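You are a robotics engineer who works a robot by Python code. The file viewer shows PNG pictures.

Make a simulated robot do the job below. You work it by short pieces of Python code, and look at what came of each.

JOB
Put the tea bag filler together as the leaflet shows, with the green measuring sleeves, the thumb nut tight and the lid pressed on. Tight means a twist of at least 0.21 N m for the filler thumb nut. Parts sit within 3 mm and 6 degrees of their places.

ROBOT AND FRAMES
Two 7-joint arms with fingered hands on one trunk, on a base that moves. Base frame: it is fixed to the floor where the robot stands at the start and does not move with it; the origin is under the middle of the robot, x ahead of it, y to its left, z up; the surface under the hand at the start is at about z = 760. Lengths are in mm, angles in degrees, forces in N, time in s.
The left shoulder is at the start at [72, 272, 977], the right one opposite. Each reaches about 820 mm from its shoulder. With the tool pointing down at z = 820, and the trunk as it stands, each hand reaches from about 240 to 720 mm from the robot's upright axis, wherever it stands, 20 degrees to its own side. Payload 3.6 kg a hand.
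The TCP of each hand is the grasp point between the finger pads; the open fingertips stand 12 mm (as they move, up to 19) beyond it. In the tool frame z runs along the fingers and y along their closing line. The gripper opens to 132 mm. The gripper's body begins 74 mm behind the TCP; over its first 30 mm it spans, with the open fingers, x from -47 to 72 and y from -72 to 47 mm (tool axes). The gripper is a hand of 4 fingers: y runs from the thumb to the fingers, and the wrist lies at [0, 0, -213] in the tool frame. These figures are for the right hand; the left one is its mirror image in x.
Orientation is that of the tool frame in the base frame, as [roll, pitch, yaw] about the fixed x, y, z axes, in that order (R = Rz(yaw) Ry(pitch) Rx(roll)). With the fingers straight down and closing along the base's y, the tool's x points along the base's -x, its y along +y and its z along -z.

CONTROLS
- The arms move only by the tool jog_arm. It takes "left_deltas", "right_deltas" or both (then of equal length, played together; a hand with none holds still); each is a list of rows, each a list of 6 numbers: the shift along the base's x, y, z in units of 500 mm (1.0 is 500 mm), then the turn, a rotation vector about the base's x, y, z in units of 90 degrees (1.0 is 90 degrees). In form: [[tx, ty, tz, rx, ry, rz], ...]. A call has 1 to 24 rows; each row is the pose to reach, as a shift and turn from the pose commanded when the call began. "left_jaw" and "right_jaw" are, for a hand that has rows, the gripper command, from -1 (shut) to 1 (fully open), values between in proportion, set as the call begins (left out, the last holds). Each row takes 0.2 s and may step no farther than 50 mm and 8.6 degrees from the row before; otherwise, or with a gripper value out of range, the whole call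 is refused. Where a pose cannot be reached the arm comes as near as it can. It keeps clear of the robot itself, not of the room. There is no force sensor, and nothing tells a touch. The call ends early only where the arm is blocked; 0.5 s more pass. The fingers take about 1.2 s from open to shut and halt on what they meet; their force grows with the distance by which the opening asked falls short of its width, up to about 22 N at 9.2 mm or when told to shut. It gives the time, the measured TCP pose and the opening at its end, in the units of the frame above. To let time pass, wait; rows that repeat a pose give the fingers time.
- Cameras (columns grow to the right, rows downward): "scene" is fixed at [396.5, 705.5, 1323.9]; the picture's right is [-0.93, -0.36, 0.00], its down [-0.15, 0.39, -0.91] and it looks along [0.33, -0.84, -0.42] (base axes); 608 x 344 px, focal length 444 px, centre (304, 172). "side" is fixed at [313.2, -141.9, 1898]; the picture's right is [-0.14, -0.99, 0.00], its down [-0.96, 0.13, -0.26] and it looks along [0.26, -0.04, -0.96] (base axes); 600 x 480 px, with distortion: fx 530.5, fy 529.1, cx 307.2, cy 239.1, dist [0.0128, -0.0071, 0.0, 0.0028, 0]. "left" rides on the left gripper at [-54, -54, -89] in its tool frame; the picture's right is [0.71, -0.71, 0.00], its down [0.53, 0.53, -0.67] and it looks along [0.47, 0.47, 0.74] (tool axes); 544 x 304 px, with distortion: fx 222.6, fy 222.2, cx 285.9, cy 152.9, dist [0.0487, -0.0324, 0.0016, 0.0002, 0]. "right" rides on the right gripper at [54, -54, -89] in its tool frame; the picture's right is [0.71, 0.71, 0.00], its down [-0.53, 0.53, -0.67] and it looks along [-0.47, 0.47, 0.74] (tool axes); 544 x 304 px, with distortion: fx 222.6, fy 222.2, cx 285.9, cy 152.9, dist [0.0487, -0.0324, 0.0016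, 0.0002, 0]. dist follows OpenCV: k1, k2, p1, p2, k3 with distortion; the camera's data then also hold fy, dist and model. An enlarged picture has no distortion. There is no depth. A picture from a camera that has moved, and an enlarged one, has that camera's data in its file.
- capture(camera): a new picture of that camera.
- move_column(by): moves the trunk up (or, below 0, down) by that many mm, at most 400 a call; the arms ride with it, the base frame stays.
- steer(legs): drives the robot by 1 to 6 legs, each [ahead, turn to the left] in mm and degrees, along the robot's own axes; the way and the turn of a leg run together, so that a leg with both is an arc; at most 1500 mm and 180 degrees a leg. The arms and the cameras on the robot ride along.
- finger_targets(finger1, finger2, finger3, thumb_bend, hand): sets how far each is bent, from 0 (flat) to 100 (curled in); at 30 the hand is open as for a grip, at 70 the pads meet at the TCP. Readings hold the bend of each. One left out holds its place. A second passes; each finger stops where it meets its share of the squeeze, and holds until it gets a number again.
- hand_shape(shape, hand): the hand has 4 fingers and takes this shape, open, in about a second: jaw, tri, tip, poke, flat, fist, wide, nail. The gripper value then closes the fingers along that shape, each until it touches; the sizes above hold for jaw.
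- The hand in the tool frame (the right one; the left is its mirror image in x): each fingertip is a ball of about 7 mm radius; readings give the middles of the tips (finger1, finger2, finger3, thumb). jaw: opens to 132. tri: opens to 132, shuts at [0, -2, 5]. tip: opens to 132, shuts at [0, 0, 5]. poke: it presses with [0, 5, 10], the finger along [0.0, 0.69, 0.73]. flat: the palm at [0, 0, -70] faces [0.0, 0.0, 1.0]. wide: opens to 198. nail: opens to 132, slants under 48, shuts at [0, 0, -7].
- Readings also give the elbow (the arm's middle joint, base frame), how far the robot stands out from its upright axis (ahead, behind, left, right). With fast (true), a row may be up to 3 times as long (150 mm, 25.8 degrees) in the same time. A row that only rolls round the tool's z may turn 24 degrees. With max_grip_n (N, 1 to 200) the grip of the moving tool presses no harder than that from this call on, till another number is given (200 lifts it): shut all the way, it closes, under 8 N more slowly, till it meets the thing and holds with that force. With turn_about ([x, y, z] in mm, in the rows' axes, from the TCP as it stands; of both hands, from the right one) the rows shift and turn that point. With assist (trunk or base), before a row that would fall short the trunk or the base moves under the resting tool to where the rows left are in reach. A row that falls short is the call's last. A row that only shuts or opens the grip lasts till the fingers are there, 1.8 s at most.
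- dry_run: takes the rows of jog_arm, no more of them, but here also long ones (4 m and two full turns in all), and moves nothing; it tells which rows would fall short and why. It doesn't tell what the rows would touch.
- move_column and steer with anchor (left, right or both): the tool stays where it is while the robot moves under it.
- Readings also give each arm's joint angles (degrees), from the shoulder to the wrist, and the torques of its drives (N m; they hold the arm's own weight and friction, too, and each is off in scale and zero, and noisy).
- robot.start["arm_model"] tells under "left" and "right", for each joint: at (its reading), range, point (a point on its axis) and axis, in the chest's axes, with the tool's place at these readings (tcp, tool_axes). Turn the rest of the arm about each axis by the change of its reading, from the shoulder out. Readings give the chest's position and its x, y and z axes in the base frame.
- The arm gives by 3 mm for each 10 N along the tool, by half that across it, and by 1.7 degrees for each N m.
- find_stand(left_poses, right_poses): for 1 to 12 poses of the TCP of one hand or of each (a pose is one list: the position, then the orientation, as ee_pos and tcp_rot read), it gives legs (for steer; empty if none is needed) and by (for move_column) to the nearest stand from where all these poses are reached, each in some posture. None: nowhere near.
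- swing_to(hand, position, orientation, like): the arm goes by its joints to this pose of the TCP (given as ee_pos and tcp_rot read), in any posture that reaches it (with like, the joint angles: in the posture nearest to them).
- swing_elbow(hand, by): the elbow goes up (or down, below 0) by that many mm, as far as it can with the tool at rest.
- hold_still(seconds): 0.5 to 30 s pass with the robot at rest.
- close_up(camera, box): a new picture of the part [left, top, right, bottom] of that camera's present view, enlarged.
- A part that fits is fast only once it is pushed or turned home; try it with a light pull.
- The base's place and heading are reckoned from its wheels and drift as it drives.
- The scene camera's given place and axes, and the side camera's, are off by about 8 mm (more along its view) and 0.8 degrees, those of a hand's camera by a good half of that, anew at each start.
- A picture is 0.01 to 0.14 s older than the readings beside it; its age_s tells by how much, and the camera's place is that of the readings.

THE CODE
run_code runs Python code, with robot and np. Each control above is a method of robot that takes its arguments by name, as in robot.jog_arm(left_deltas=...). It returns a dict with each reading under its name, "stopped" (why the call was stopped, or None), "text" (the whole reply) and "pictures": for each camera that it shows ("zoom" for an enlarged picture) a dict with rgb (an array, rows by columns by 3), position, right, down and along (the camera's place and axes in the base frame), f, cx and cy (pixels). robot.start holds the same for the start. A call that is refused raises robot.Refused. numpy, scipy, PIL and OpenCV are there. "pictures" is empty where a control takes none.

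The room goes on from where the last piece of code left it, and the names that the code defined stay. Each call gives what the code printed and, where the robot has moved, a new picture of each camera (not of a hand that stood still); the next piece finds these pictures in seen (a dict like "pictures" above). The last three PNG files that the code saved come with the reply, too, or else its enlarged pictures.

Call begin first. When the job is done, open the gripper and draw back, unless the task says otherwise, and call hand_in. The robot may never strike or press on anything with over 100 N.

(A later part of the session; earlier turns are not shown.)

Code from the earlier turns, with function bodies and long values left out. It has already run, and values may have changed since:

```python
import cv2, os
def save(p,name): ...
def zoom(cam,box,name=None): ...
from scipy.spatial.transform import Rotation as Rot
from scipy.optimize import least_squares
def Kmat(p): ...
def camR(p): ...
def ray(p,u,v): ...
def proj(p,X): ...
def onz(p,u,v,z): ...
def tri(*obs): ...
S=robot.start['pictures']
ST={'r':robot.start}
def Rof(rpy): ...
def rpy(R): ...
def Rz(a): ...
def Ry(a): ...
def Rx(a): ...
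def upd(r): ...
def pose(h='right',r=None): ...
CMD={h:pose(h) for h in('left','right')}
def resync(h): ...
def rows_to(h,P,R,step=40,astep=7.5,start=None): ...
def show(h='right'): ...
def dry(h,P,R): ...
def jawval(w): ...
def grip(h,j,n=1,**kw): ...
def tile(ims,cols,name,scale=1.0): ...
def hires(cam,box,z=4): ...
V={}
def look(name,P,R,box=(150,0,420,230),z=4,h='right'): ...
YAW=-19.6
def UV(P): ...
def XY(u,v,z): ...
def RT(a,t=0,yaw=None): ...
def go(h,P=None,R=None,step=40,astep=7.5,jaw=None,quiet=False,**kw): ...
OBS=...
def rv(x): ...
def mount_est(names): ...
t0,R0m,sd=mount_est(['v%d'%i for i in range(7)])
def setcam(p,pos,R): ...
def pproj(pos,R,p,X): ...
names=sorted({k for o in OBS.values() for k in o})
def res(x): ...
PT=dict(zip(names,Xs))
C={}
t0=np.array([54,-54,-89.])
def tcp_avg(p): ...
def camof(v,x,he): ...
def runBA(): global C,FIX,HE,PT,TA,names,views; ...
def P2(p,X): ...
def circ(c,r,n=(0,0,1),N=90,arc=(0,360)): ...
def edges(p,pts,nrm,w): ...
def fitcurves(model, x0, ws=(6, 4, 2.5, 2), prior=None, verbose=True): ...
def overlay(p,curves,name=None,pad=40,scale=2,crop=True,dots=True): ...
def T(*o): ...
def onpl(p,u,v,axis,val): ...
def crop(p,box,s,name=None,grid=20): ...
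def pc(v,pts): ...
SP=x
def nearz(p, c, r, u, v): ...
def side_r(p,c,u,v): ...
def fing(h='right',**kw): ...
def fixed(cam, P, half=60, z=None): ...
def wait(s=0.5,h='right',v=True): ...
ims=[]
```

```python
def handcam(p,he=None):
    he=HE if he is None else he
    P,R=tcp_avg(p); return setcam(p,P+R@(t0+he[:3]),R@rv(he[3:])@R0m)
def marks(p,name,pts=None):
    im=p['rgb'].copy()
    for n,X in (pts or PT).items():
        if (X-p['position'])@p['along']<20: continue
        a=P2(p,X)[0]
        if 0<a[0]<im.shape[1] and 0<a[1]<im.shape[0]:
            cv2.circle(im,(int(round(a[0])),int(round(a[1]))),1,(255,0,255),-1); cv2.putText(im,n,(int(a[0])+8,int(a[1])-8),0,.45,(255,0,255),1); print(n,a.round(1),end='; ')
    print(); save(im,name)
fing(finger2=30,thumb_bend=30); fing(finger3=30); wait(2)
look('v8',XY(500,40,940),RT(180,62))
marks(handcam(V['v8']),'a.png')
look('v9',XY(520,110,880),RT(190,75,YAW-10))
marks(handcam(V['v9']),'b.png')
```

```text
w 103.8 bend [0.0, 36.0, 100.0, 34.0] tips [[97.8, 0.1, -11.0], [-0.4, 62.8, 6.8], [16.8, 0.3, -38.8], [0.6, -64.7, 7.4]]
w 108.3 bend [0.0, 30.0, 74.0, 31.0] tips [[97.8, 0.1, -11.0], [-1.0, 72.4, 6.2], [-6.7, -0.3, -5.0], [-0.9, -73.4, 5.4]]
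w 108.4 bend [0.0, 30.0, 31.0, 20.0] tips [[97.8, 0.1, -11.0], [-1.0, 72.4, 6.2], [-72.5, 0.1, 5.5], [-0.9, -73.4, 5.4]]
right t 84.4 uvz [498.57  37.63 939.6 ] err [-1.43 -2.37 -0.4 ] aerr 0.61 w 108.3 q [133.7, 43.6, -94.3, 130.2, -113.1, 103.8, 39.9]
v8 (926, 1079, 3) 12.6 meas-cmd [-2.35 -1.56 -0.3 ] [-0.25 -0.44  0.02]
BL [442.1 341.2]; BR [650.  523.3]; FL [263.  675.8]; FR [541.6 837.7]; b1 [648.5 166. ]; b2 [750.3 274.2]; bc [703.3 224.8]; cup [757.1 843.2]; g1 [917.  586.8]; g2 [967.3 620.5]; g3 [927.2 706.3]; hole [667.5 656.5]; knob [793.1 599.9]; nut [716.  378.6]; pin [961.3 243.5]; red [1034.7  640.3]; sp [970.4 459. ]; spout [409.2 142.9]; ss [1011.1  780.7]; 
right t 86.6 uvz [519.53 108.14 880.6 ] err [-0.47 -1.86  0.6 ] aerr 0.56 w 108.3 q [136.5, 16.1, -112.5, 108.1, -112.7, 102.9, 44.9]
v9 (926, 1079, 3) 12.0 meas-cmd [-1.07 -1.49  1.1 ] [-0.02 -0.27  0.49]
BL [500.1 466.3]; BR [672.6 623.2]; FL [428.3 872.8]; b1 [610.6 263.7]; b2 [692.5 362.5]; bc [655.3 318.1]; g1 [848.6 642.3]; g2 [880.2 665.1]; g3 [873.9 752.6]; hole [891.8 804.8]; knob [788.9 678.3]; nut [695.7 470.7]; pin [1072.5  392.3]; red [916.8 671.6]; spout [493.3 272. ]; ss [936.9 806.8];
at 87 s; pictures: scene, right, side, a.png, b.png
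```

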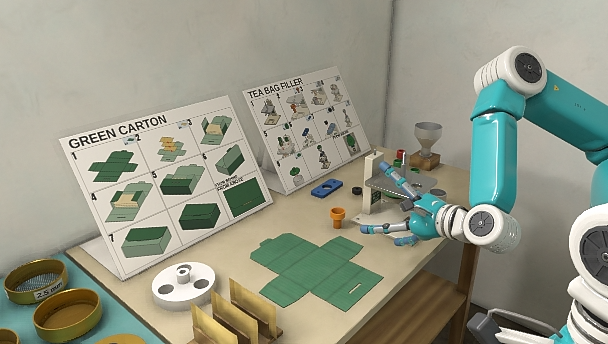

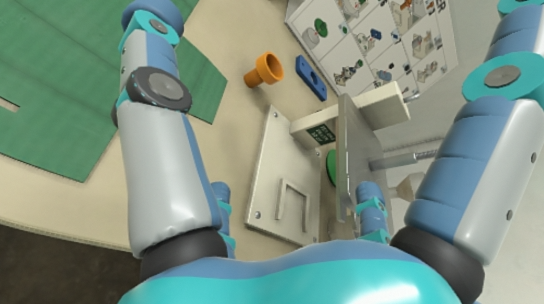

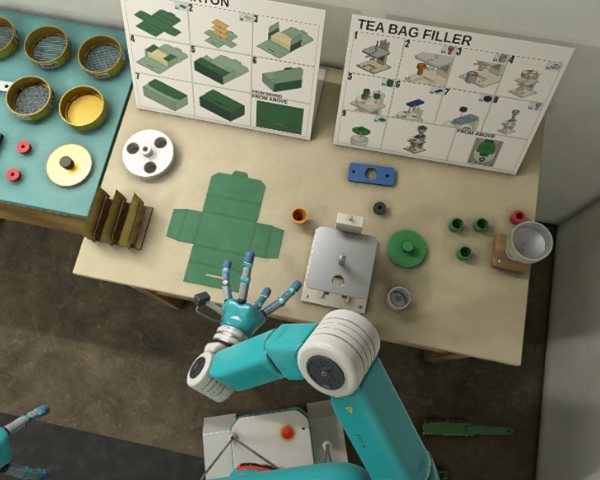

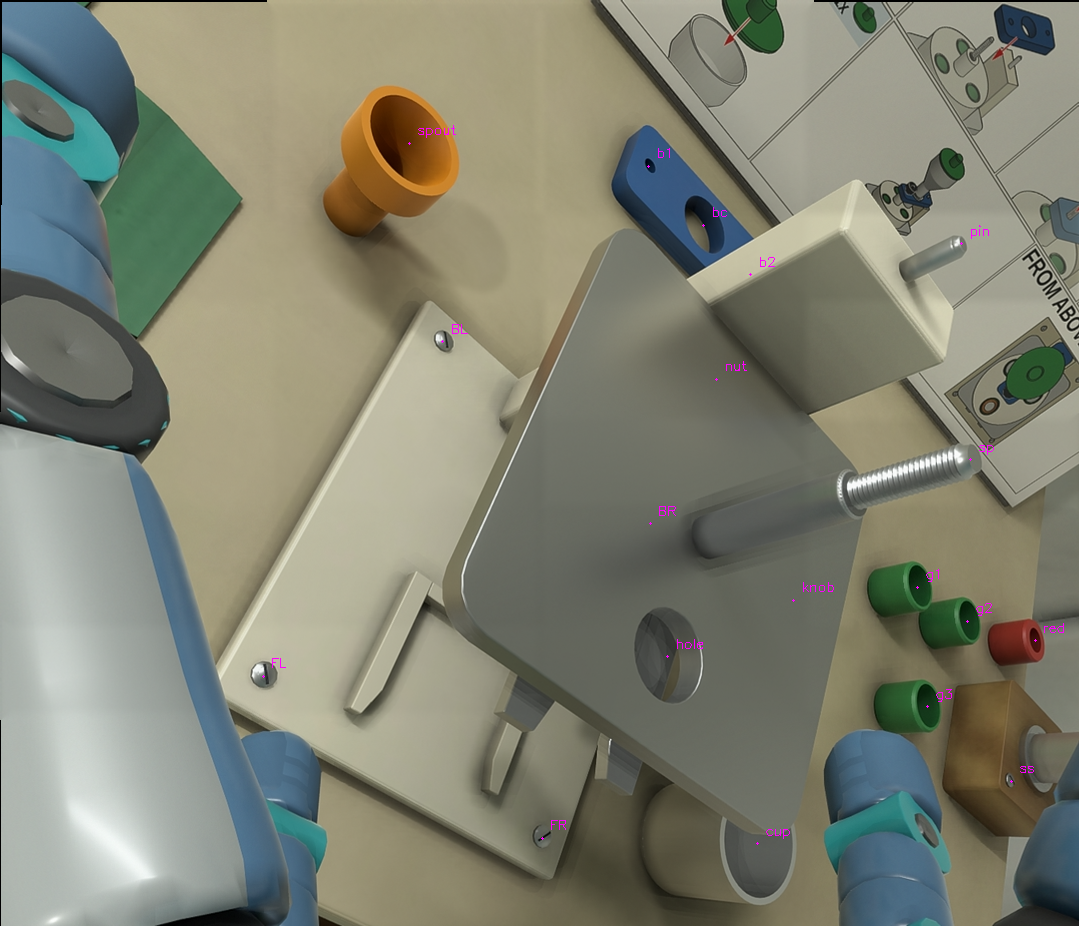

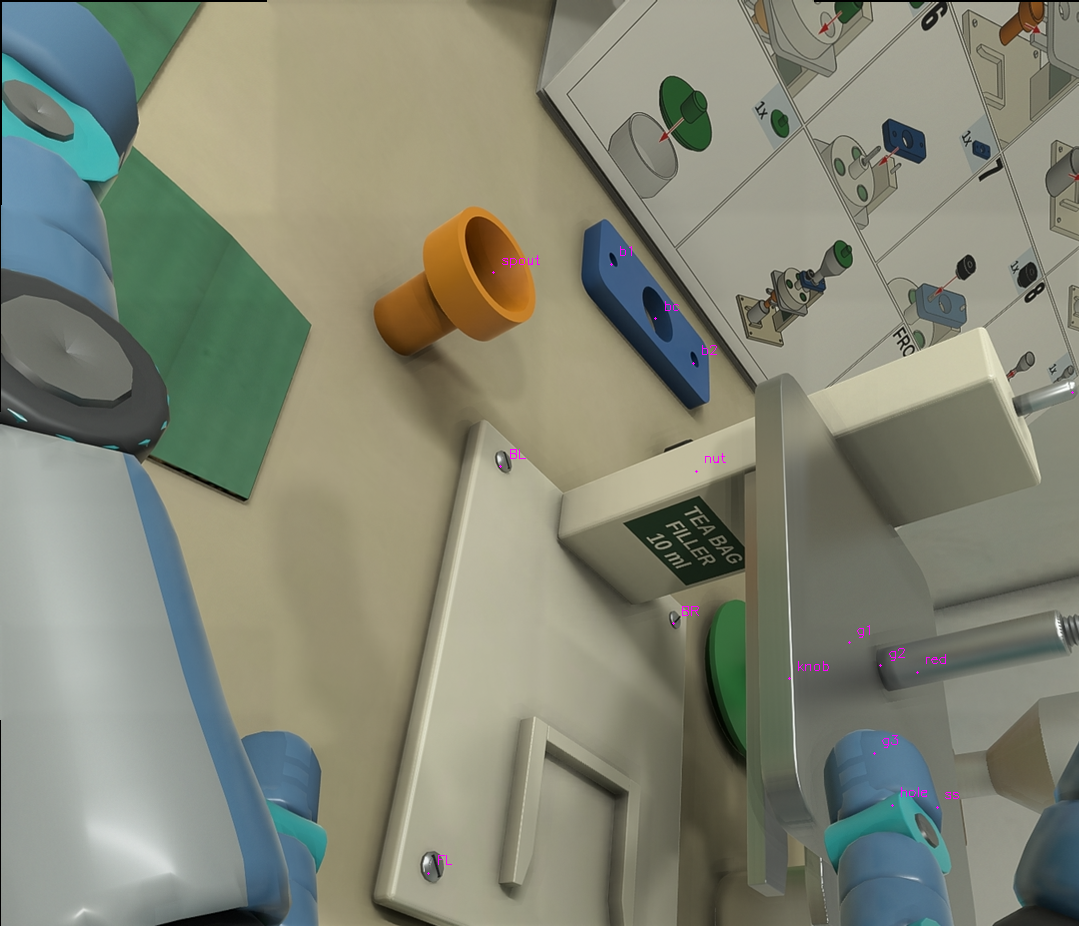

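```python
OBS['v8']=dict(BL=(444,340),FL=(264.5,674),FR=(542.5,835),b1=(649.5,165),bc=(704,224),hole=(669,655),spout=(411,142),g1=(917,585),g2=(967,620),g3=(927,705),ss=(1010,779),pin=(961,243))
OBS['v9']=dict(BL=(504,461),BR=(675,619),FL=(433,866),b1=(613,259),b2=(694.5,358),bc=(657,314),spout=(496,266))
runBA()
RAD=dict(hole=12.1,spout=14.83,cup=23,g1=11.33,g2=11.33,g3=11.33,bc=14.36,b1=3.25,b2=4.1)
for it in range(2):
    for v in OBS:
        for n in RAD:
            if n not in OBS[v]: continue
            p=C[v]; c=PT[n].copy()
            if n=='spout': c=XY(*SP[:3]) if it==0 else c
            x=fitcurves(lambda x:[(p,circ(c+x[0]*p['right']+x[1]*p['down'],RAD[n]))],[0,0],ws=(3,2,2),verbose=False)
            q=P2(p,c+x[0]*p['right']+x[1]*p['down'])[0]
            if np.linalg.norm(q-OBS[v][n])<4: OBS[v][n]=tuple(q)
            else: print('skip',v,n,q,OBS[v][n])
    runBA()
for n in names: print(n,UV(PT[n]))
```

```text
he [-5.46 -0.52 -4.56  0.19  0.03  0.14] [0.44 0.51 0.92 0.07 0.06 0.12]
v0 [ 0.08  0.19  0.26 -0.04 -0.03  0.01] rms 1.05 {'spout': 2.3}
v1 [-0.08 -0.11 -0.55  0.03  0.06 -0.  ] rms 0.99 {}
v2 [ 0.31 -0.01  0.49  0.07 -0.01  0.04] rms 2.60 {'sp': 4.2}
v3 [-0.27 -0.33  0.22 -0.05 -0.02  0.04] rms 0.79 {}
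v4 [-0.11 -0.06 -0.17  0.04 -0.01 -0.1 ] rms 0.94 {}
v5 [-0.07  0.32 -0.24 -0.    0.05  0.02] rms 1.02 {'sp': 2.2}
v6 [ 0.21 -0.32 -0.16  0.02  0.02 -0.02] rms 0.50 {}
side [ 1.6   5.46 -0.64  0.17  0.12  0.22] rms 0.63 {}
scene [ 1.78 -0.7  -5.89 -0.09 -0.64  0.18] rms 1.02 {'spout': 2.3}
v8 [ 0.27  0.23  0.51 -0.04 -0.01  0.03] rms 0.36 {}
v9 [-0.37  0.06 -0.29  0.04  0.01 -0.07] rms 0.35 {}
skip v0 spout [469.57 583.73] (470, 579)
he [-5.43 -0.72 -5.04  0.2   0.06  0.09] [0.44 0.51 0.92 0.07 0.06 0.12]
v0 [-0.07  0.13  0.5  -0.02 -0.04  0.01] rms 1.51 {'spout': 3.4}
v1 [-0.06 -0.12 -0.66  0.07  0.05 -0.01] rms 0.87 {}
v2 [ 0.31  0.06  0.53  0.04 -0.03  0.07] rms 2.62 {'sp': 4.3}
v3 [-0.24 -0.28  0.19 -0.07 -0.01  0.02] rms 0.59 {}
v4 [-0.1  -0.1  -0.27  0.05 -0.03 -0.12] rms 0.77 {}
v5 [-0.07  0.28 -0.24  0.03  0.04  0.  ] rms 0.92 {'sp': 2.3}
v6 [ 0.23 -0.18 -0.02 -0.01  0.04 -0.03] rms 0.37 {}
side [3.47 4.51 0.45 0.22 0.22 0.25] rms 0.79 {'hole': 2.4}
scene [ 0.84 -0.71 -5.89 -0.1  -0.63  0.25] rms 0.71 {}
v8 [ 0.33  0.11  0.42 -0.01 -0.01  0.06] rms 0.30 {}
v9 [-0.3   0.08 -0.45  0.02  0.02 -0.03] rms 0.32 {}
skip v0 spout [469.57 583.74] (470, 579)
he [-5.43 -0.71 -5.05  0.2   0.06  0.09] [0.44 0.51 0.92 0.07 0.06 0.12]
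v0 [-0.09  0.11  0.52 -0.03 -0.04  0.01] rms 1.56 {'hole': 1.8, 'spout': 3.5}
v1 [-0.06 -0.11 -0.67  0.07  0.05 -0.01] rms 0.87 {}
v2 [ 0.31  0.07  0.54  0.04 -0.02  0.07] rms 2.62 {'sp': 4.3}
v3 [-0.25 -0.28  0.19 -0.07 -0.01  0.02] rms 0.59 {}
v4 [-0.1  -0.11 -0.28  0.05 -0.03 -0.11] rms 0.76 {}
v5 [-0.06  0.28 -0.23  0.03  0.04  0.  ] rms 0.94 {'sp': 2.3}
v6 [ 0.24 -0.18 -0.03 -0.01  0.04 -0.03] rms 0.37 {}
side [3.48 4.51 0.41 0.22 0.22 0.25] rms 0.79 {'hole': 2.4}
scene [ 0.83 -0.75 -5.9  -0.1  -0.63  0.25] rms 0.71 {}
v8 [ 0.33  0.11  0.42 -0.01 -0.01  0.06] rms 0.29 {}
v9 [-0.3   0.08 -0.45  0.02  0.02 -0.03] rms 0.31 {}
BL [655.5   17.53 768.92]
BR [655.95 -98.4  769.11]
FL [514.59  16.84 768.8 ]
FR [514.85 -98.97 769.17]
b1 [816.34 -28.38 769.9 ]
b2 [ 821.5  -105.15  770.11]
bc [818.98 -68.27 769.97]
c1 [492.83 158.14 763.52]
c2 [493.3  282.95 766.54]
cup [ 545.84 -172.61  802.07]
g1 [ 735.98 -272.31  783.98]
g2 [ 746.85 -325.22  784.01]
g3 [ 676.03 -298.13  783.88]
hole [540.61 -40.79 871.92]
hop [ 693.53 -396.15  886.46]
knob [ 662.88 -175.03  786.75]
nut [ 740.69 -100.99  776.44]
pin [654.75 -40.33 932.76]
red [ 781.27 -403.1   783.28]
sp [577.75 -40.58 944.3 ]
spout [679.05  67.79 803.86]
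ss [ 668.22 -370.53  794.21]
at 87 s; pictures: none, as the robot has not moved
```

```python
OBS['v0']['spout']=(469.6,583.7); OBS['v2'].pop('sp')
runBA()
ZT=760.0
fing(finger1=0,finger3=100); wait(3,v=False); fing(finger2=56,thumb_bend=56); wait(1)
Rs=RT(180,60,YAW-35); fw=Rz(YAW-35)@np.array([1,0,0.])
tipc=np.array([0,0,5.])
G=PT['spout'].copy(); G[2]=ZT+11
print(UV(G))
go('right',G-Rs@tipc-fw*70+[0,0,80],Rs)
go('right',G-Rs@tipc-fw*45+[0,0,15],Rs,step=20)
def est(h='right'):
    p=robot.capture(camera=h)['pictures'][h]; p['tcp']=pose(h); return tcp_avg(p)
P,R=est(); print(UV(P+R@tipc))
save(fixed('scene',G-fw*50+[0,0,40],130,z=4),'a.png')
```

```text
he [-5.48 -0.67 -5.    0.2   0.1   0.14] [0.44 0.51 0.92 0.07 0.06 0.12]
v0 [ 0.01  0.17  0.56 -0.07  0.    0.03] rms 0.83 {}
v1 [-0.1  -0.13 -0.57  0.06  0.02 -0.02] rms 0.55 {}
v2 [ 0.44  0.09 -0.06 -0.   -0.02  0.02] rms 0.25 {}
v3 [-0.27 -0.36  0.36 -0.04 -0.01  0.05] rms 0.66 {}
v4 [-0.15 -0.18 -0.18  0.05 -0.05 -0.09] rms 0.78 {}
v5 [-0.08  0.25 -0.15  0.02  0.01  0.02] rms 0.87 {'sp': 2.1}
v6 [ 0.17 -0.11 -0.   -0.01  0.01 -0.03] rms 0.34 {}
side [2.85 4.16 0.77 0.25 0.19 0.22] rms 0.79 {'hole': 2.4}
scene [ 0.86 -0.69 -4.97 -0.05 -0.67  0.23] rms 0.69 {}
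v8 [ 0.3   0.12  0.48 -0.    0.    0.06] rms 0.30 {}
v9 [-0.3   0.11 -0.37  0.03  0.03 -0.05] rms 0.21 {}
w 108.3 bend [0.0, 30.0, 54.0, 30.0] tips [[97.3, 0.2, -11.4], [-1.0, 72.4, 6.2], [-29.8, 0.2, 10.5], [-0.9, -73.4, 5.4]]
w 89.3 bend [0.0, 48.0, 100.0, 56.0] tips [[97.3, 0.2, -11.4], [0.3, 40.8, 10.1], [17.0, 0.2, -39.0], [0.4, -30.8, 5.8]]
w 88.9 bend [0.0, 56.0, 100.0, 57.0] tips [[97.3, 0.2, -11.4], [0.7, 29.6, 5.2], [17.0, 0.2, -39.0], [0.6, -30.2, 5.6]]
[679.21  67.85 771.  ]
right t 95.0 uvz [617.87 109.51 854.3 ] err [-0.46 -0.98  0.8 ] aerr 0.39 w 88.9 q [124.0, 13.7, -110.5, 68.1, -102.1, 100.7, 36.7]
right t 96.2 uvz [640.32  94.15 789.1 ] err [ 1.52 -2.    0.6 ] aerr 0.40 w 88.9 q [117.1, 13.0, -114.1, 67.0, -106.2, 96.1, 40.2]
[643.41  91.56 786.81]
at 96 s; pictures: scene, right, side, a.png
```

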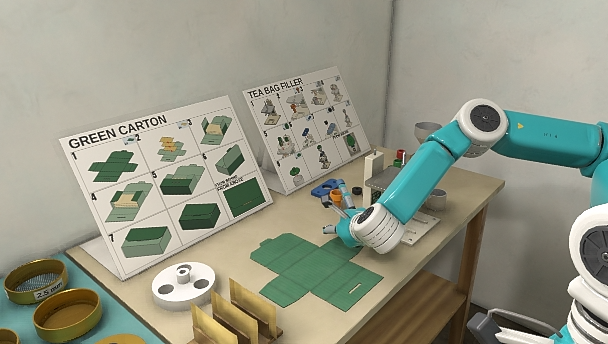

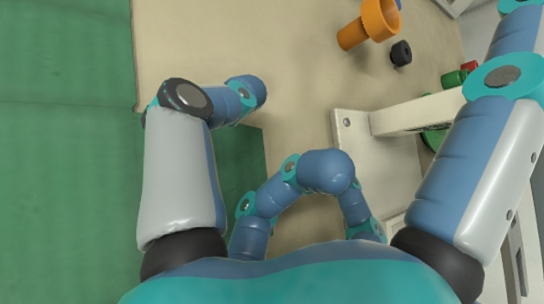

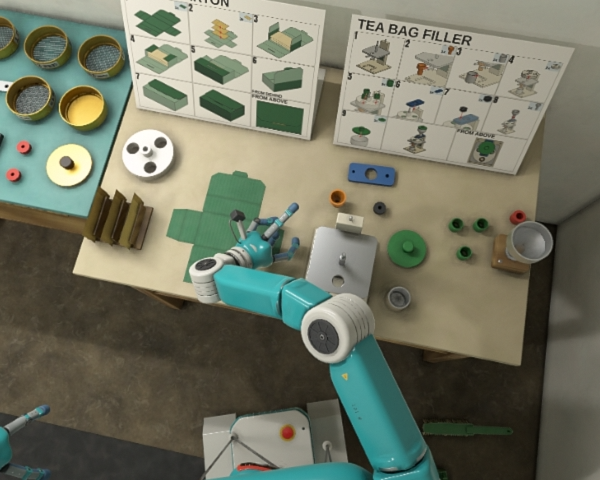

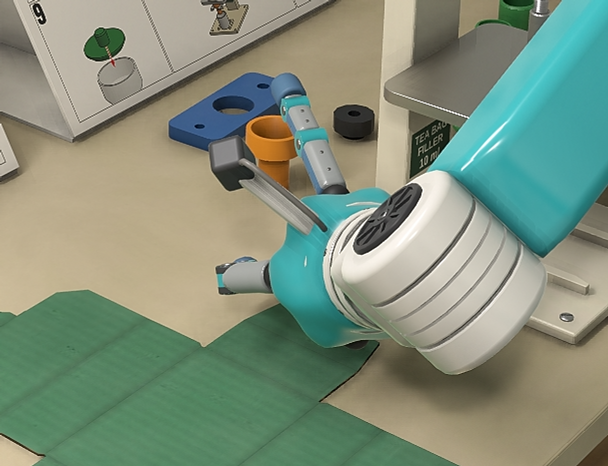

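```python
V['side2']=setcam(hires('side',(280,150,560,320),4),*FIX['side'])
V['scene2']=setcam(hires('scene',(300,165,400,235),6),*FIX['scene'])
marks(V['side2'],'a.png')
save(V['scene2'],'b.png')
h=handcam(hires('right',(300,0,436,76),4)); save(h,'c.png')
print(UV(onz(setcam(S['side'],*FIX['side']),339,198,804)))
```

```text
BL [159.9 335.7]; BR [366.2 376.4]; FL [108.9 583.1]; FR [321.  626.7]; b1 [294.6  85.8]; b2 [428.6 103. ]; bc [364.1  94.8]; cup [476.6 588.9]; g1 [706.4 294.1]; g2 [804.8 294.4]; g3 [738.9 407.3]; hole [233.5 523.3]; hop [999.8 364.5]; knob [511.2 384. ]; nut [398.6 229.9]; pin [284.8 269.5]; red [952.8 263.9]; sp [256.7 417.7]; spout [ 78.9 259.3]; ss [877.4 443.6]; 
[735.04  -8.42 804.  ]
at 96 s; pictures: a.png, b.png, c.png
```

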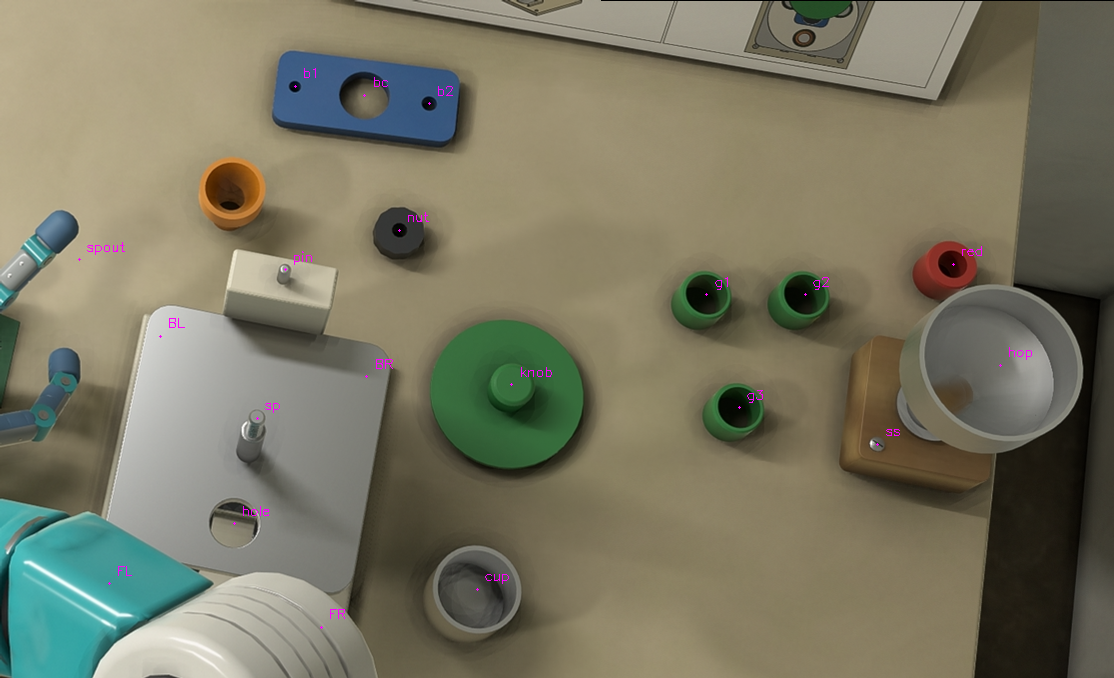

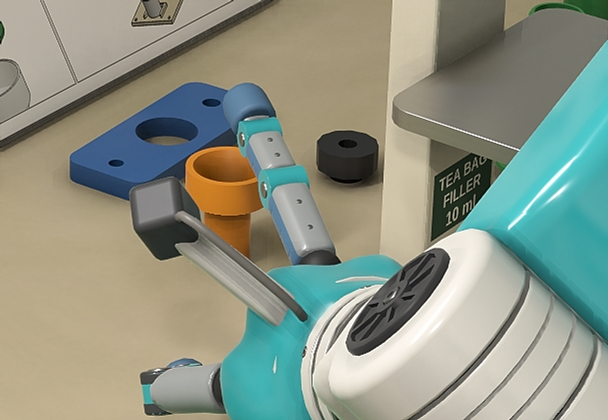

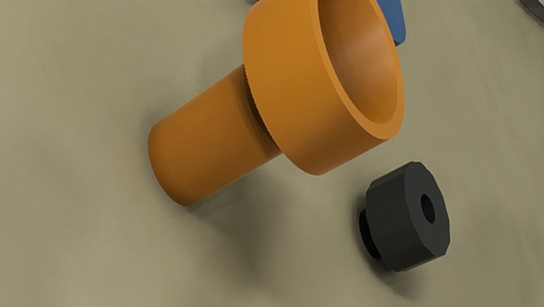

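```python
x=fitcurves(lambda x:[(V[v],circ(np.r_[x[:2],804.0],14.83)) for v in('side2','scene2')],XY(735,-8.4,0)[:2],ws=(6,4,2,2)); print(UV(np.r_[x,804]))
PT['spout']=np.r_[x,804.0]
go('right',G-Rs@tipc-fw*70+[0,0,130],Rs)
go('right',XY(600,90,1020),RT(180,20))
print(dry('right',PT['spout']+[0,0,-3],RT(225)))
print(dry('right',PT['spout']+[0,0,180],RT(225)))
print(ST['r']['chest position'],ST['r']['chest axes'])
```

```text
n 154 of 180 med 0.24 inl 0.95 [736.53  -5.69 804.  ]
right t 97.2 uvz [617.29 109.62 903.  ] err [-1.03 -0.86 -0.5 ] aerr 0.16 w 88.9 q [128.2, 15.8, -108.5, 67.7, -100.6, 103.0, 32.6]
right t 99.3 uvz [ 601.11   87.41 1019.9 ] err [ 1.11 -2.59 -0.1 ] aerr 0.46 w 88.9 q [131.5, 40.5, -86.1, 67.9, -77.5, 95.9, -16.6]
right hand would fall short: row 3 (row 3: the arm is stretched; short by 22.0 mm and 4.0 degrees; the last pose is in reach with the trunk moved by -150.0 mm; with assist the robot looks for a place from which the rows are in reach)
right fingertips at the last pose, as now bent (base frame): [[780.0, -212.0, 814.0], [705.0, -281.0, 796.0], [707.0, -247.0, 840.0], [679.0, -227.0, 795.0]]
right hand would fall short: row 2 (row 2: the arm is stretched; short by 64.0 mm and 18.0 degrees; no clear posture reaches the last pose from here; it does with the base 100.0 mm ahead and 0.0 to the left and the trunk moved by 150.0; it does with the tool turned by [13.0, -27.0, 0.0] degrees about the base axes; with assist the robot looks for a place from which the rows are in reach)
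right fingertips at the last pose, as now bent (base frame): [[780.0, -212.0, 997.0], [705.0, -281.0, 979.0], [707.0, -247.0, 1023.0], [679.0, -227.0, 978.0]]
[54.2, -7.8, 950.8] [[0.9833, 0.0015, -0.1822], [-0.0001, 1.0, 0.008], [0.1822, -0.0078, 0.9832]]
at 99 s; pictures: scene, right, side
```

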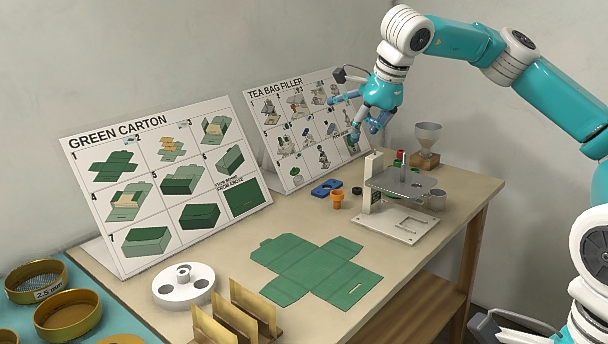

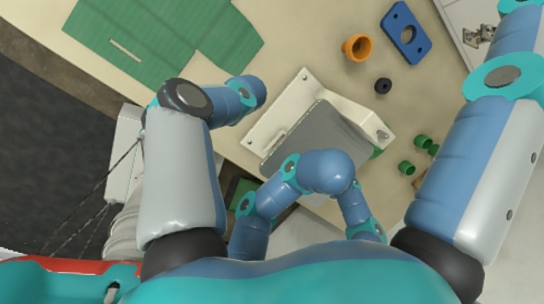

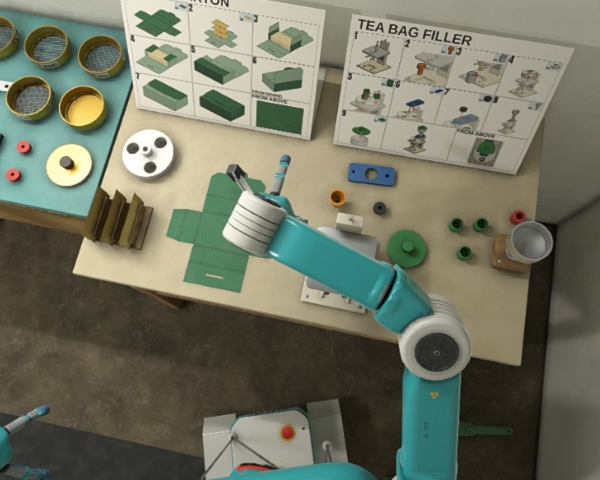

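```python
# odometry -> world correction
TW={'R':np.eye(3),'t':np.zeros(3)}
def pose_raw(h='right'):
    r=ST['r']; return np.array(r[h+'_ee_pos'],float),Rof(r[h+'_tcp_rot'])
def pose(h='right',r=None):
    P,R=pose_raw(h); return TW['R']@P+TW['t'],TW['R']@R
def rows_to(h,P,R,step=40,astep=7.5,start=None):
    p0,R0=start or CMD[h]
    dp=np.array(P,float)-p0; r_=Rot.from_matrix(R@R0.T).as_rotvec(degrees=True)
    dp=TW['R'].T@dp; r_=TW['R'].T@r_
    n=max(1,int(np.ceil(max(np.linalg.norm(dp)/step,np.linalg.norm(r_)/astep)-1e-9)))
    return [list(dp*k/n/500)+list(r_*k/n/90) for k in range(1,n+1)]
def go(h,P=None,R=None,step=40,astep=7.5,jaw=None,quiet=False,tol=8,**kw):
    P=CMD[h][0] if P is None else np.array(P,float); R=CMD[h][1] if R is None else R
    while True:
        rows=rows_to(h,P,R,step,astep); part=rows[:24]
        a={h+'_deltas':[[float(x) for x in q] for q in part]}
        if jaw is not None: a[h+'_jaw']=float(jaw)
        r=upd(robot.jog_arm(**a,**kw))
        l=np.array(part[-1]); CMD[h]=(CMD[h][0]+TW['R']@l[:3]*500,rv(TW['R']@l[3:]*90)@CMD[h][1])
        head=r['text'].split('\nt: ')[0] if not r['text'].startswith('t: ') else ''
        e=pose(h)[0]-CMD[h][0]; ea=np.linalg.norm(Rot.from_matrix(pose(h)[1]@CMD[h][1].T).as_rotvec(degrees=True))
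        if r.get('stopped') or np.linalg.norm(e)>tol or ea>3 or 'short' in head:
            print(r['text'][:300]); show(h); resync(h); raise RuntimeError('move fell short %s %.1f'%(e,ea))
        if head and not quiet: print(head[:300])
        if len(rows)<=24: break
    if not quiet:
        r=ST['r']; print(h,'t',r['t'],'uvz',UV(pose(h)[0]),'err',UV(e),'aerr %.2f'%ea,'w',r[h+'_width'],'q',r[h+'_joint angles'])
    return r
def toW(p):
    return setcam(p,TW['R']@np.array(p['position'])+TW['t'],TW['R']@camR(p))
_hires=hires
def hires(cam,box,z=4):
    o=_hires(cam,box,z)
    return toW(o) if cam in('left','right') else setcam(o,*FIX[cam])
def est(h='right'):
    p=toW(robot.capture(camera=h)['pictures'][h]); p['tcp']=pose(h); return tcp_avg(p)
def drive(legs):
    r=upd(robot.steer(legs=[[float(a) for a in l] for l in legs])); print(r['text'][:200].split('\nleft_ee')[0],r['robot x, y, heading'],r['stands out']); resync('left'); resync('right'); return r
upd(robot.hand_shape(shape='jaw',hand='right')); wait(2); grip('right',1)
go('right',XY(520,0,1040),RT(225))
drive([[80,0]])
def relook(new,old):
    P,R=tcp_avg(V[old]); look(new,P,R)
relook('r1','v4'); relook('r2','v5')
marks(handcam(V['r1']),'a.png');marks(handcam(V['r2']),'b.png')
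```

```text
w 131.7 bend [30.0, 30.0, 30.0, 30.0] tips [[73.6, -0.1, 5.6], [-0.2, 71.9, 6.4], [-71.8, -0.3, 5.4], [-0.3, -72.2, 4.4]]
right width 131.7 bend [30.0, 30.0, 30.0, 30.0] tips [[73.6, -0.1, 5.6], [-0.2, 71.9, 6.4], [-71.8, -0.3, 5.4], [-0.3, -72.2, 4.4]]
right t 104.4 uvz [ 520.4    -3.43 1039.8 ] err [ 0.4  -3.43 -0.2 ] aerr 0.14 w 131.7 q [131.3, 55.8, -80.8, 81.1, -57.3, 107.2, -57.3]
t: 105.7 [82.2, 1.2, 0.0] [566.0, 257.0, 649.0, 460.0]
right t 107.9 uvz [ 539.92   -0.41 1028.2 ] err [ 0.3  -1.16 -0.09] aerr 0.22 w 131.7 q [127.2, 63.4, -71.6, 97.8, -54.8, 107.4, -80.4]
r1 (926, 1079, 3) 18.1 meas-cmd [-0.01 -1.59 -0.49] [-0.24 -0.06 -0.12]
right t 110.4 uvz [ 488.41  -52.5  1017.3 ] err [-0.61 -0.88 -0.65] aerr 0.42 w 131.7 q [123.9, 73.1, -63.2, 113.7, -49.6, 107.6, -127.4]
r2 (926, 1079, 3) 17.7 meas-cmd [-0.67 -0.62 -0.65] [-0.06 -0.36 -0.13]
BL [835.1 243.7]; BR [645.9 458.8]; FR [366.9 285.7]; b1 [1001.1  520.1]; b2 [884.1 622.8]; bc [937.4 575.9]; cup [341.5 497.1]; g1 [567.8 751.8]; g2 [532.5 803.7]; g3 [456.4 737.1]; hole [486.6 311.4]; knob [561.7 596. ]; nut [780.6 556.2]; pin [818.7 621.1]; red [510.4 877.3]; sp [601.9 519.7]; spout [954.4 439.6]; ss [382.7 809.8]; 
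BL [710.4 504.6]; BR [458.6 507. ]; FL [753.8 177.8]; FR [428.5 182. ]; b1 [599.5 734.9]; b2 [467.7 741.4]; bc [530.8 738.2]; cup [219.7 306.4]; g1 [127.8 655.1]; g2 [ 33.  670.6]; g3 [ 31.8 563.7]; hole [602.4 385. ]; knob [288.1 543.4]; nut [464.6 649.8]; pin [600.5 795.4]; sp [611.1 651.1]; spout [654.  681.8];
at 111 s; pictures: scene, right, left, side, a.png, b.png
```

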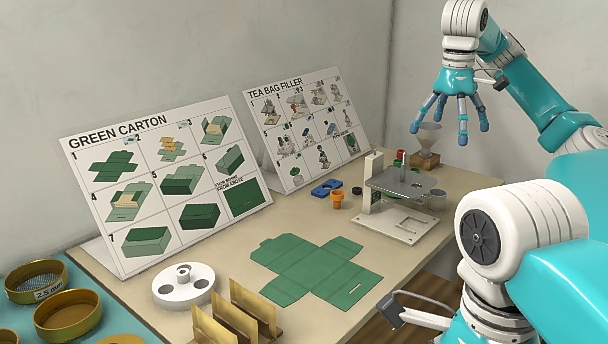

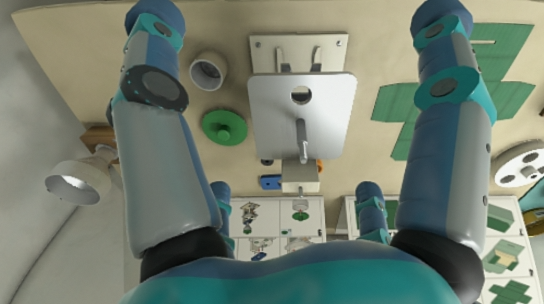

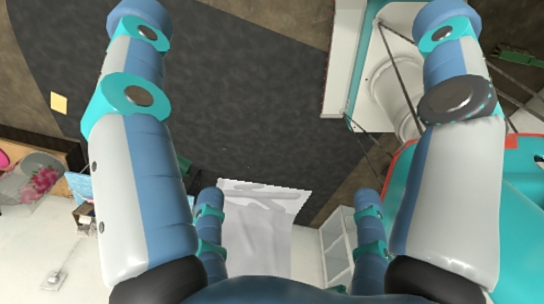

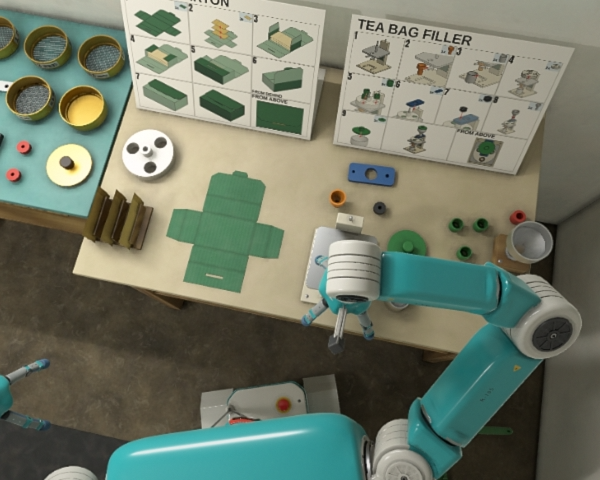

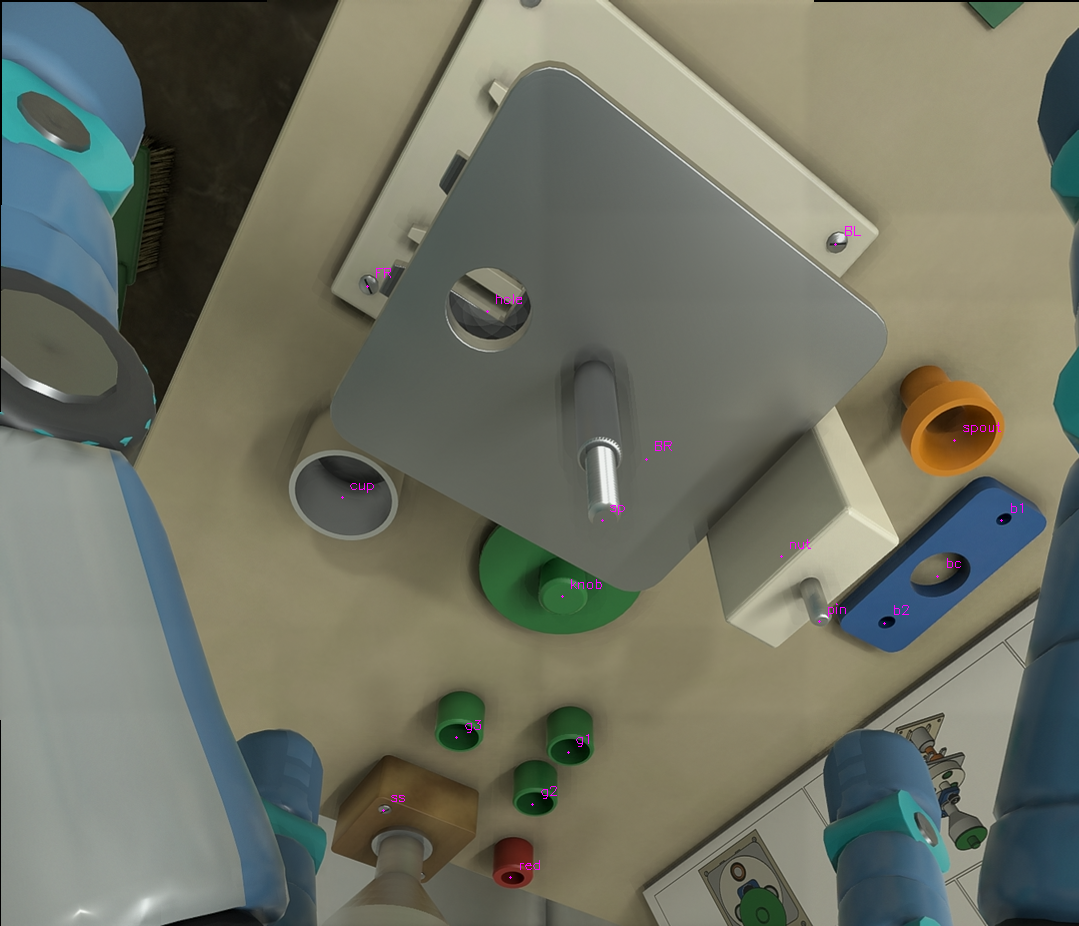

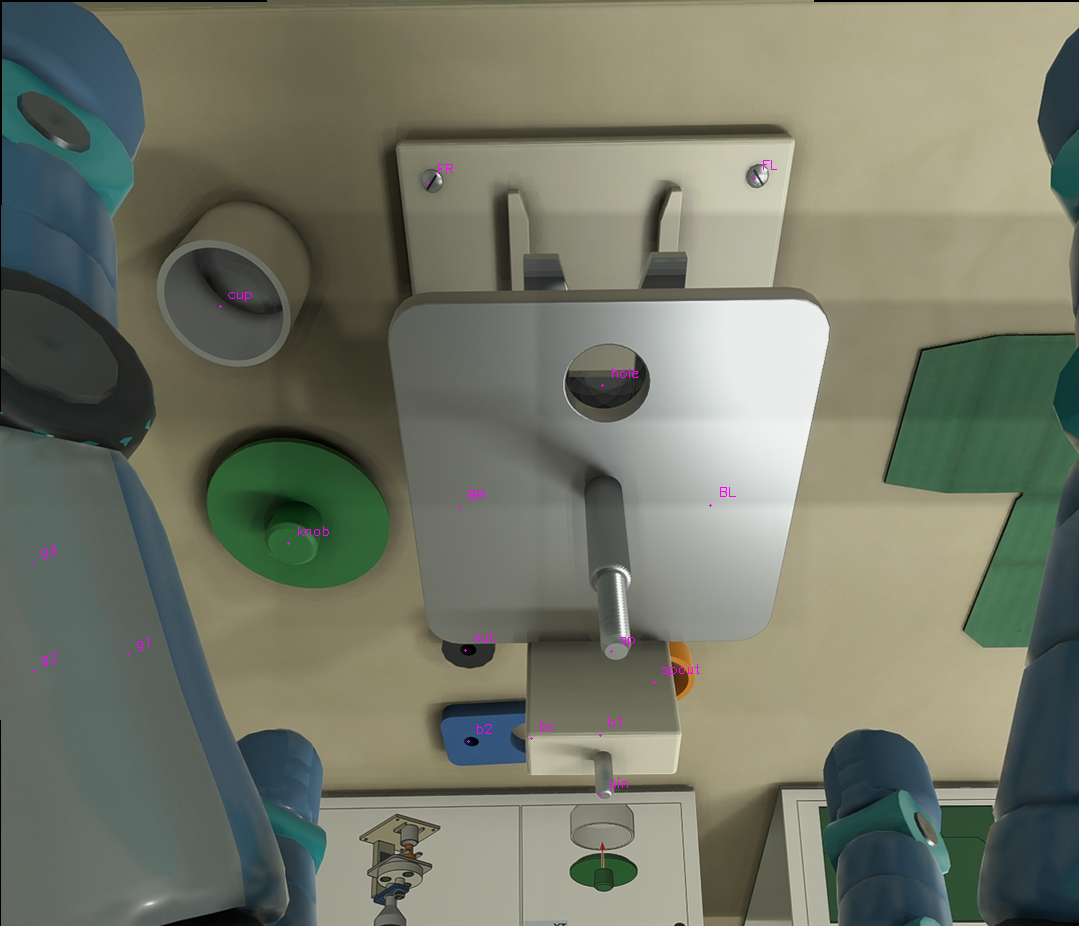

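```python
def track(pnew,old,n,R_=16,Sx=14):
    a=np.array(OBS[old][n],float); pred=P2(pnew,PT[n])[0]
    g0=cv2.cvtColor(V[old]['rgb'],cv2.COLOR_RGB2GRAY).astype(np.float32); g1=cv2.cvtColor(pnew['rgb'],cv2.COLOR_RGB2GRAY).astype(np.float32)
    if n in RAD: R_=int(max(R_,RAD[n]*pnew['f']/np.linalg.norm(PT[n]-pnew['position'])+3))
    H,W=g1.shape
    if min(a.min(),pred.min())<R_ or pred[0]>W-R_ or pred[1]>H-R_: return None
    t=cv2.getRectSubPix(g0,(2*R_+1,)*2,tuple(a)); w=cv2.getRectSubPix(g1,(2*(R_+Sx)+1,)*2,tuple(pred))
    m=cv2.matchTemplate(w,t,cv2.TM_CCOEFF_NORMED); j,i=np.unravel_index(m.argmax(),m.shape)
    if m.max()<.8 or not(0<i<2*Sx and 0<j<2*Sx): return None
    dx=.5*(m[j,i-1]-m[j,i+1])/(m[j,i-1]-2*m[j,i]+m[j,i+1]); dy=.5*(m[j-1,i]-m[j+1,i])/(m[j-1,i]-2*m[j,i]+m[j+1,i])
    return pred+[i+dx-Sx,j+dy-Sx]
def register(items):
    # items: (picture, {name: pixel}); updates TW
    c0=PT['sp']
    def cam(p,xv,xt):
        P,R=tcp_avg(p); Rt=Rz(xt[2]); P=Rt@(P-c0)+c0+[xt[0],xt[1],0]+xv[:3]; R=rv(xv[3:])@Rt@R
        he=HE if p['cam']=='right' else HEL
        return P+R@(t0+he[:3]),R@rv(he[3:])@R0m
    def f(x):
        o=[x[:3]/np.array([20,20,2])]
        for i,(p,ob) in enumerate(items):
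            xv=x[3+6*i:9+6*i]; o.append(xv/np.array([.4,.4,.4,.1,.1,.1])); pos,R=cam(p,xv,x[:3])
            o.append((pproj(pos,R,p,np.array([PT[n] for n in ob]))-.5-np.array(list(ob.values()))).ravel()/0.8)
        return np.concatenate(o)
    s=least_squares(f,np.zeros(3+6*len(items)),loss='soft_l1'); x=s.x
    print('drift',x[:3],'per view',x[3:].reshape(-1,6),'max res',abs(f(x)).max().round(1))
    Rt=Rz(x[2]); tt=c0-Rt@c0+[x[0],x[1],0]
    TW['t']=Rt@TW['t']+tt; TW['R']=Rt@TW['R']
    for h in CMD: CMD[h]=(Rt@CMD[h][0]+tt,Rt@CMD[h][1])
MOVED={'spout'}
def autoreg(pairs,Sx=14):
    it=[]
    for new,old in pairs:
        p=handcam(V[new]); ob={n:track(p,old,n,Sx=Sx) for n in OBS[old] if n not in MOVED}; ob={n:q for n,q in ob.items() if q is not None}
        print(new,list(ob)); it.append((V[new],ob))
    register(it)
autoreg([('r1','v4'),('r2','v5')])
grip('right',jawval(62))
go('right',XY(560,-10,1020),RT(225))
print(dry('right',PT['spout']+[0,0,170],RT(225)))
print(dry('right',PT['spout']+[0,0,0],RT(225)))
```

```text
r1 ['sp', 'pin', 'hole', 'FR', 'BL', 'cup', 'knob', 'g3', 'g1', 'g2', 'red', 'b1', 'b2', 'bc', 'ss']
r2 ['sp', 'pin', 'hole', 'FR', 'FL', 'cup', 'knob', 'nut', 'b2']
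drift [-0.15 -1.11 -0.11] per view [[-0.1   0.18 -0.05  0.04  0.02 -0.01]
 [ 0.1  -0.18  0.16 -0.03  0.01 -0.01]] max res 2.3
right width 55.9 bend [55.0, 55.0, 55.0, 52.0] tips [[31.1, 0.1, 3.6], [-0.1, 30.5, 4.6], [-31.8, -0.2, 4.0], [-0.3, -34.9, 5.2]]
right t 115.6 uvz [ 561.75  -10.68 1022.3 ] err [ 1.75 -0.68  2.3 ] aerr 0.30 w 61.0 q [133.0, 65.8, -83.4, 96.6, -53.7, 102.6, -53.2]
every row is in reach
right fingertips at the last pose, as now bent (base frame): [[725.0, -237.0, 969.0], [707.0, -286.0, 968.0], [657.0, -269.0, 969.0], [675.0, -218.0, 969.0]]
every row is in reach
right fingertips at the last pose, as now bent (base frame): [[725.0, -237.0, 799.0], [707.0, -286.0, 798.0], [657.0, -269.0, 799.0], [675.0, -218.0, 799.0]]
at 116 s; pictures: scene, right, side
```

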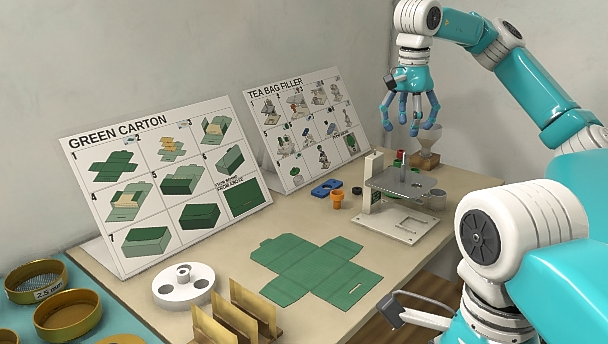

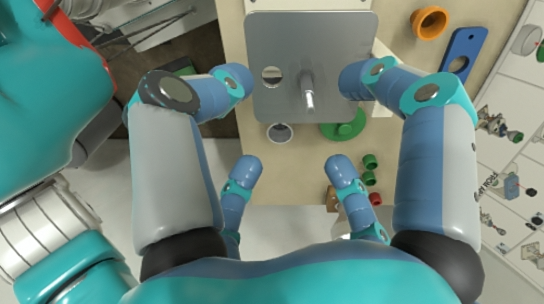

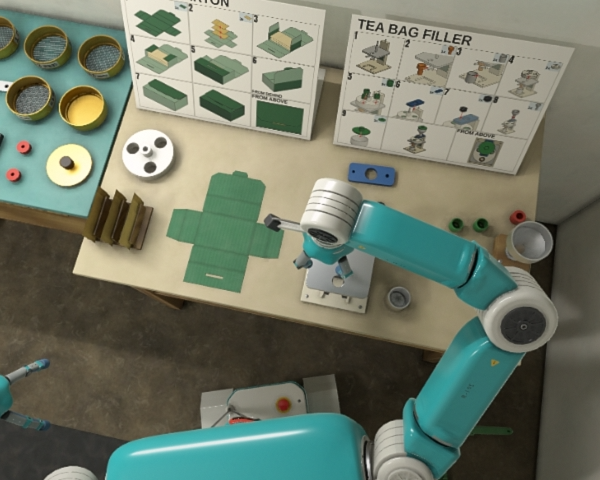

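```python
s0=PT['spout']
go('right',s0+[0,0,185],RT(225))
go('right',s0+[0,0,45],RT(225),step=25)
p=handcam(hires('right',(217,40,353,150),4))
x=fitcurves(lambda x:[(p,circ(np.r_[x[:2],804.0],14.83))],s0[:2],ws=(10,5,2,2)); print(UV(np.r_[x,804]),UV(s0)); s1=np.r_[x,804]
overlay(p,[circ(s1,14.83),circ(s1,17.9)],'a.png',crop=False,scale=1.5)
print(UV(tcp_avg(p)[0]))
save(fixed('scene',s0+[0,0,80],130,z=4),'b.png')
```

```text
right t 117.1 uvz [735.91  -6.76 988.3 ] err [-0.61 -1.06 -0.7 ] aerr 0.30 w 61.0 q [123.2, 49.3, -88.5, 51.3, -66.7, 105.6, -86.1]
right t 119.2 uvz [736.12  -7.64 849.8 ] err [-0.41 -1.94  0.8 ] aerr 0.17 w 61.0 q [110.4, 54.6, -89.2, 70.3, -70.9, 89.4, -77.9]
   n 87 of 90 med 0.70 inl 0.84 [737.71  -6.7  804.  ] [736.53  -5.69 804.  ]
[734.12  -9.47 851.86]
at 119 s; pictures: scene, right, side, a.png, b.png
```

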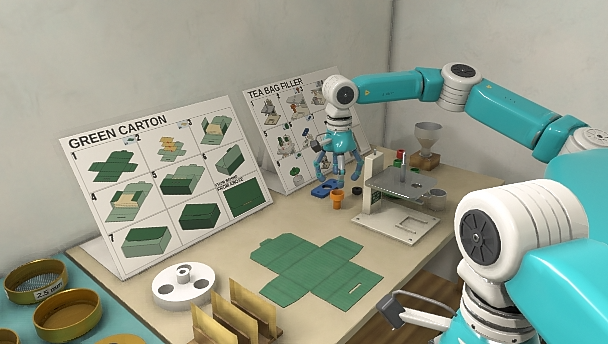

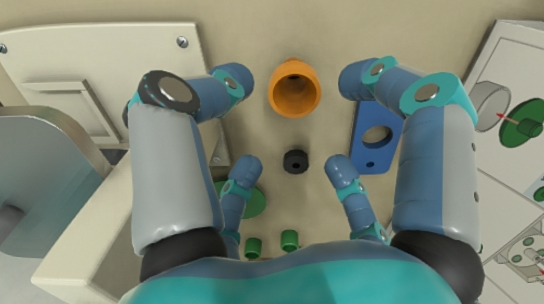

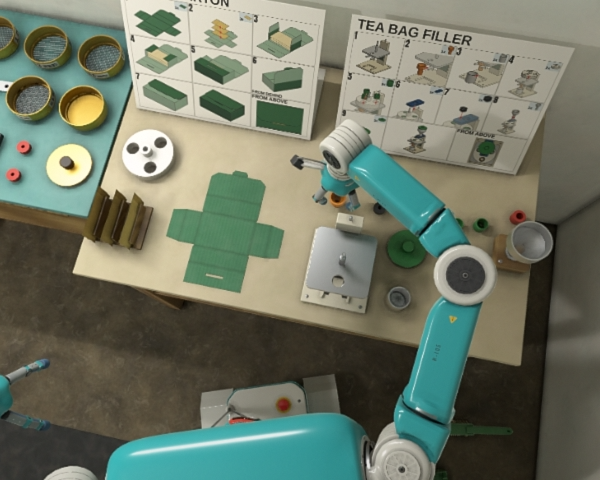

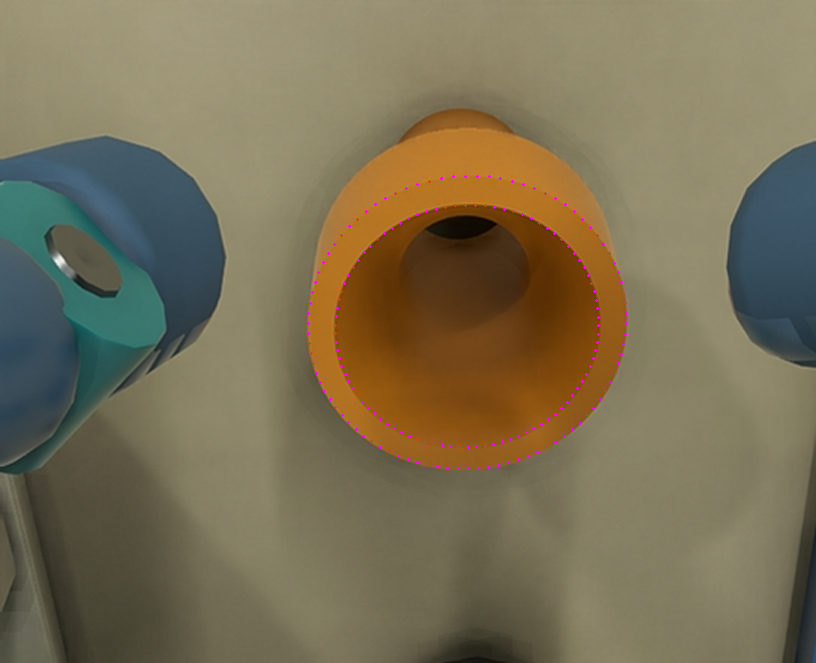

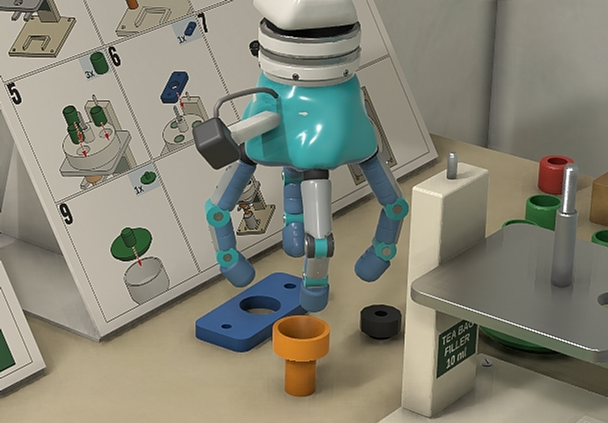

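```python
def handcam(p,he=None):
    he=(HE if p['cam']=='right' else HEL) if he is None else he
    P,R=tcp_avg(p); q=setcam(p,P+R@(t0+he[:3]),R@rv(he[3:])@R0m); q['T']=(P,R); return q
def toolcam(p):
    he=HE if p['cam']=='right' else HEL
    return setcam(p,t0+he[:3],rv(he[3:])@R0m)
def nudge(h,d,**kw): return go(h,CMD[h][0]+np.array(d,float),**kw)
go('right',s1+[0,0,-2]+XY(0.5,1.3,-0.5),RT(225),step=15)
print(UV(est()[0]))
grip('right',-1,max_grip_n=6); wait(0.5)
ph=hires('right',(217,90,353,200),4); save(ph,'a.png')
```

```text
right t 120.4 uvz [737.32  -7.43 801.2 ] err [-0.89 -2.02 -0.3 ] aerr 0.17 w 61.0 q [106.6, 53.9, -91.6, 72.2, -72.3, 83.6, -77.2]
[737.18  -7.23 801.35]
right width 28.0 bend [60.0, 60.0, 60.0, 62.0] tips [[21.9, -0.6, 6.3], [-0.1, 22.8, 6.4], [-23.3, 0.1, 6.1], [0.2, -21.8, 5.1]]
w 27.2 bend [61.0, 60.0, 61.0, 63.0] tips [[21.9, -0.6, 6.3], [-0.1, 22.8, 6.4], [-22.5, 0.1, 4.3], [-0.3, -20.1, 5.5]]
at 122 s; pictures: scene, right, side, a.png
```

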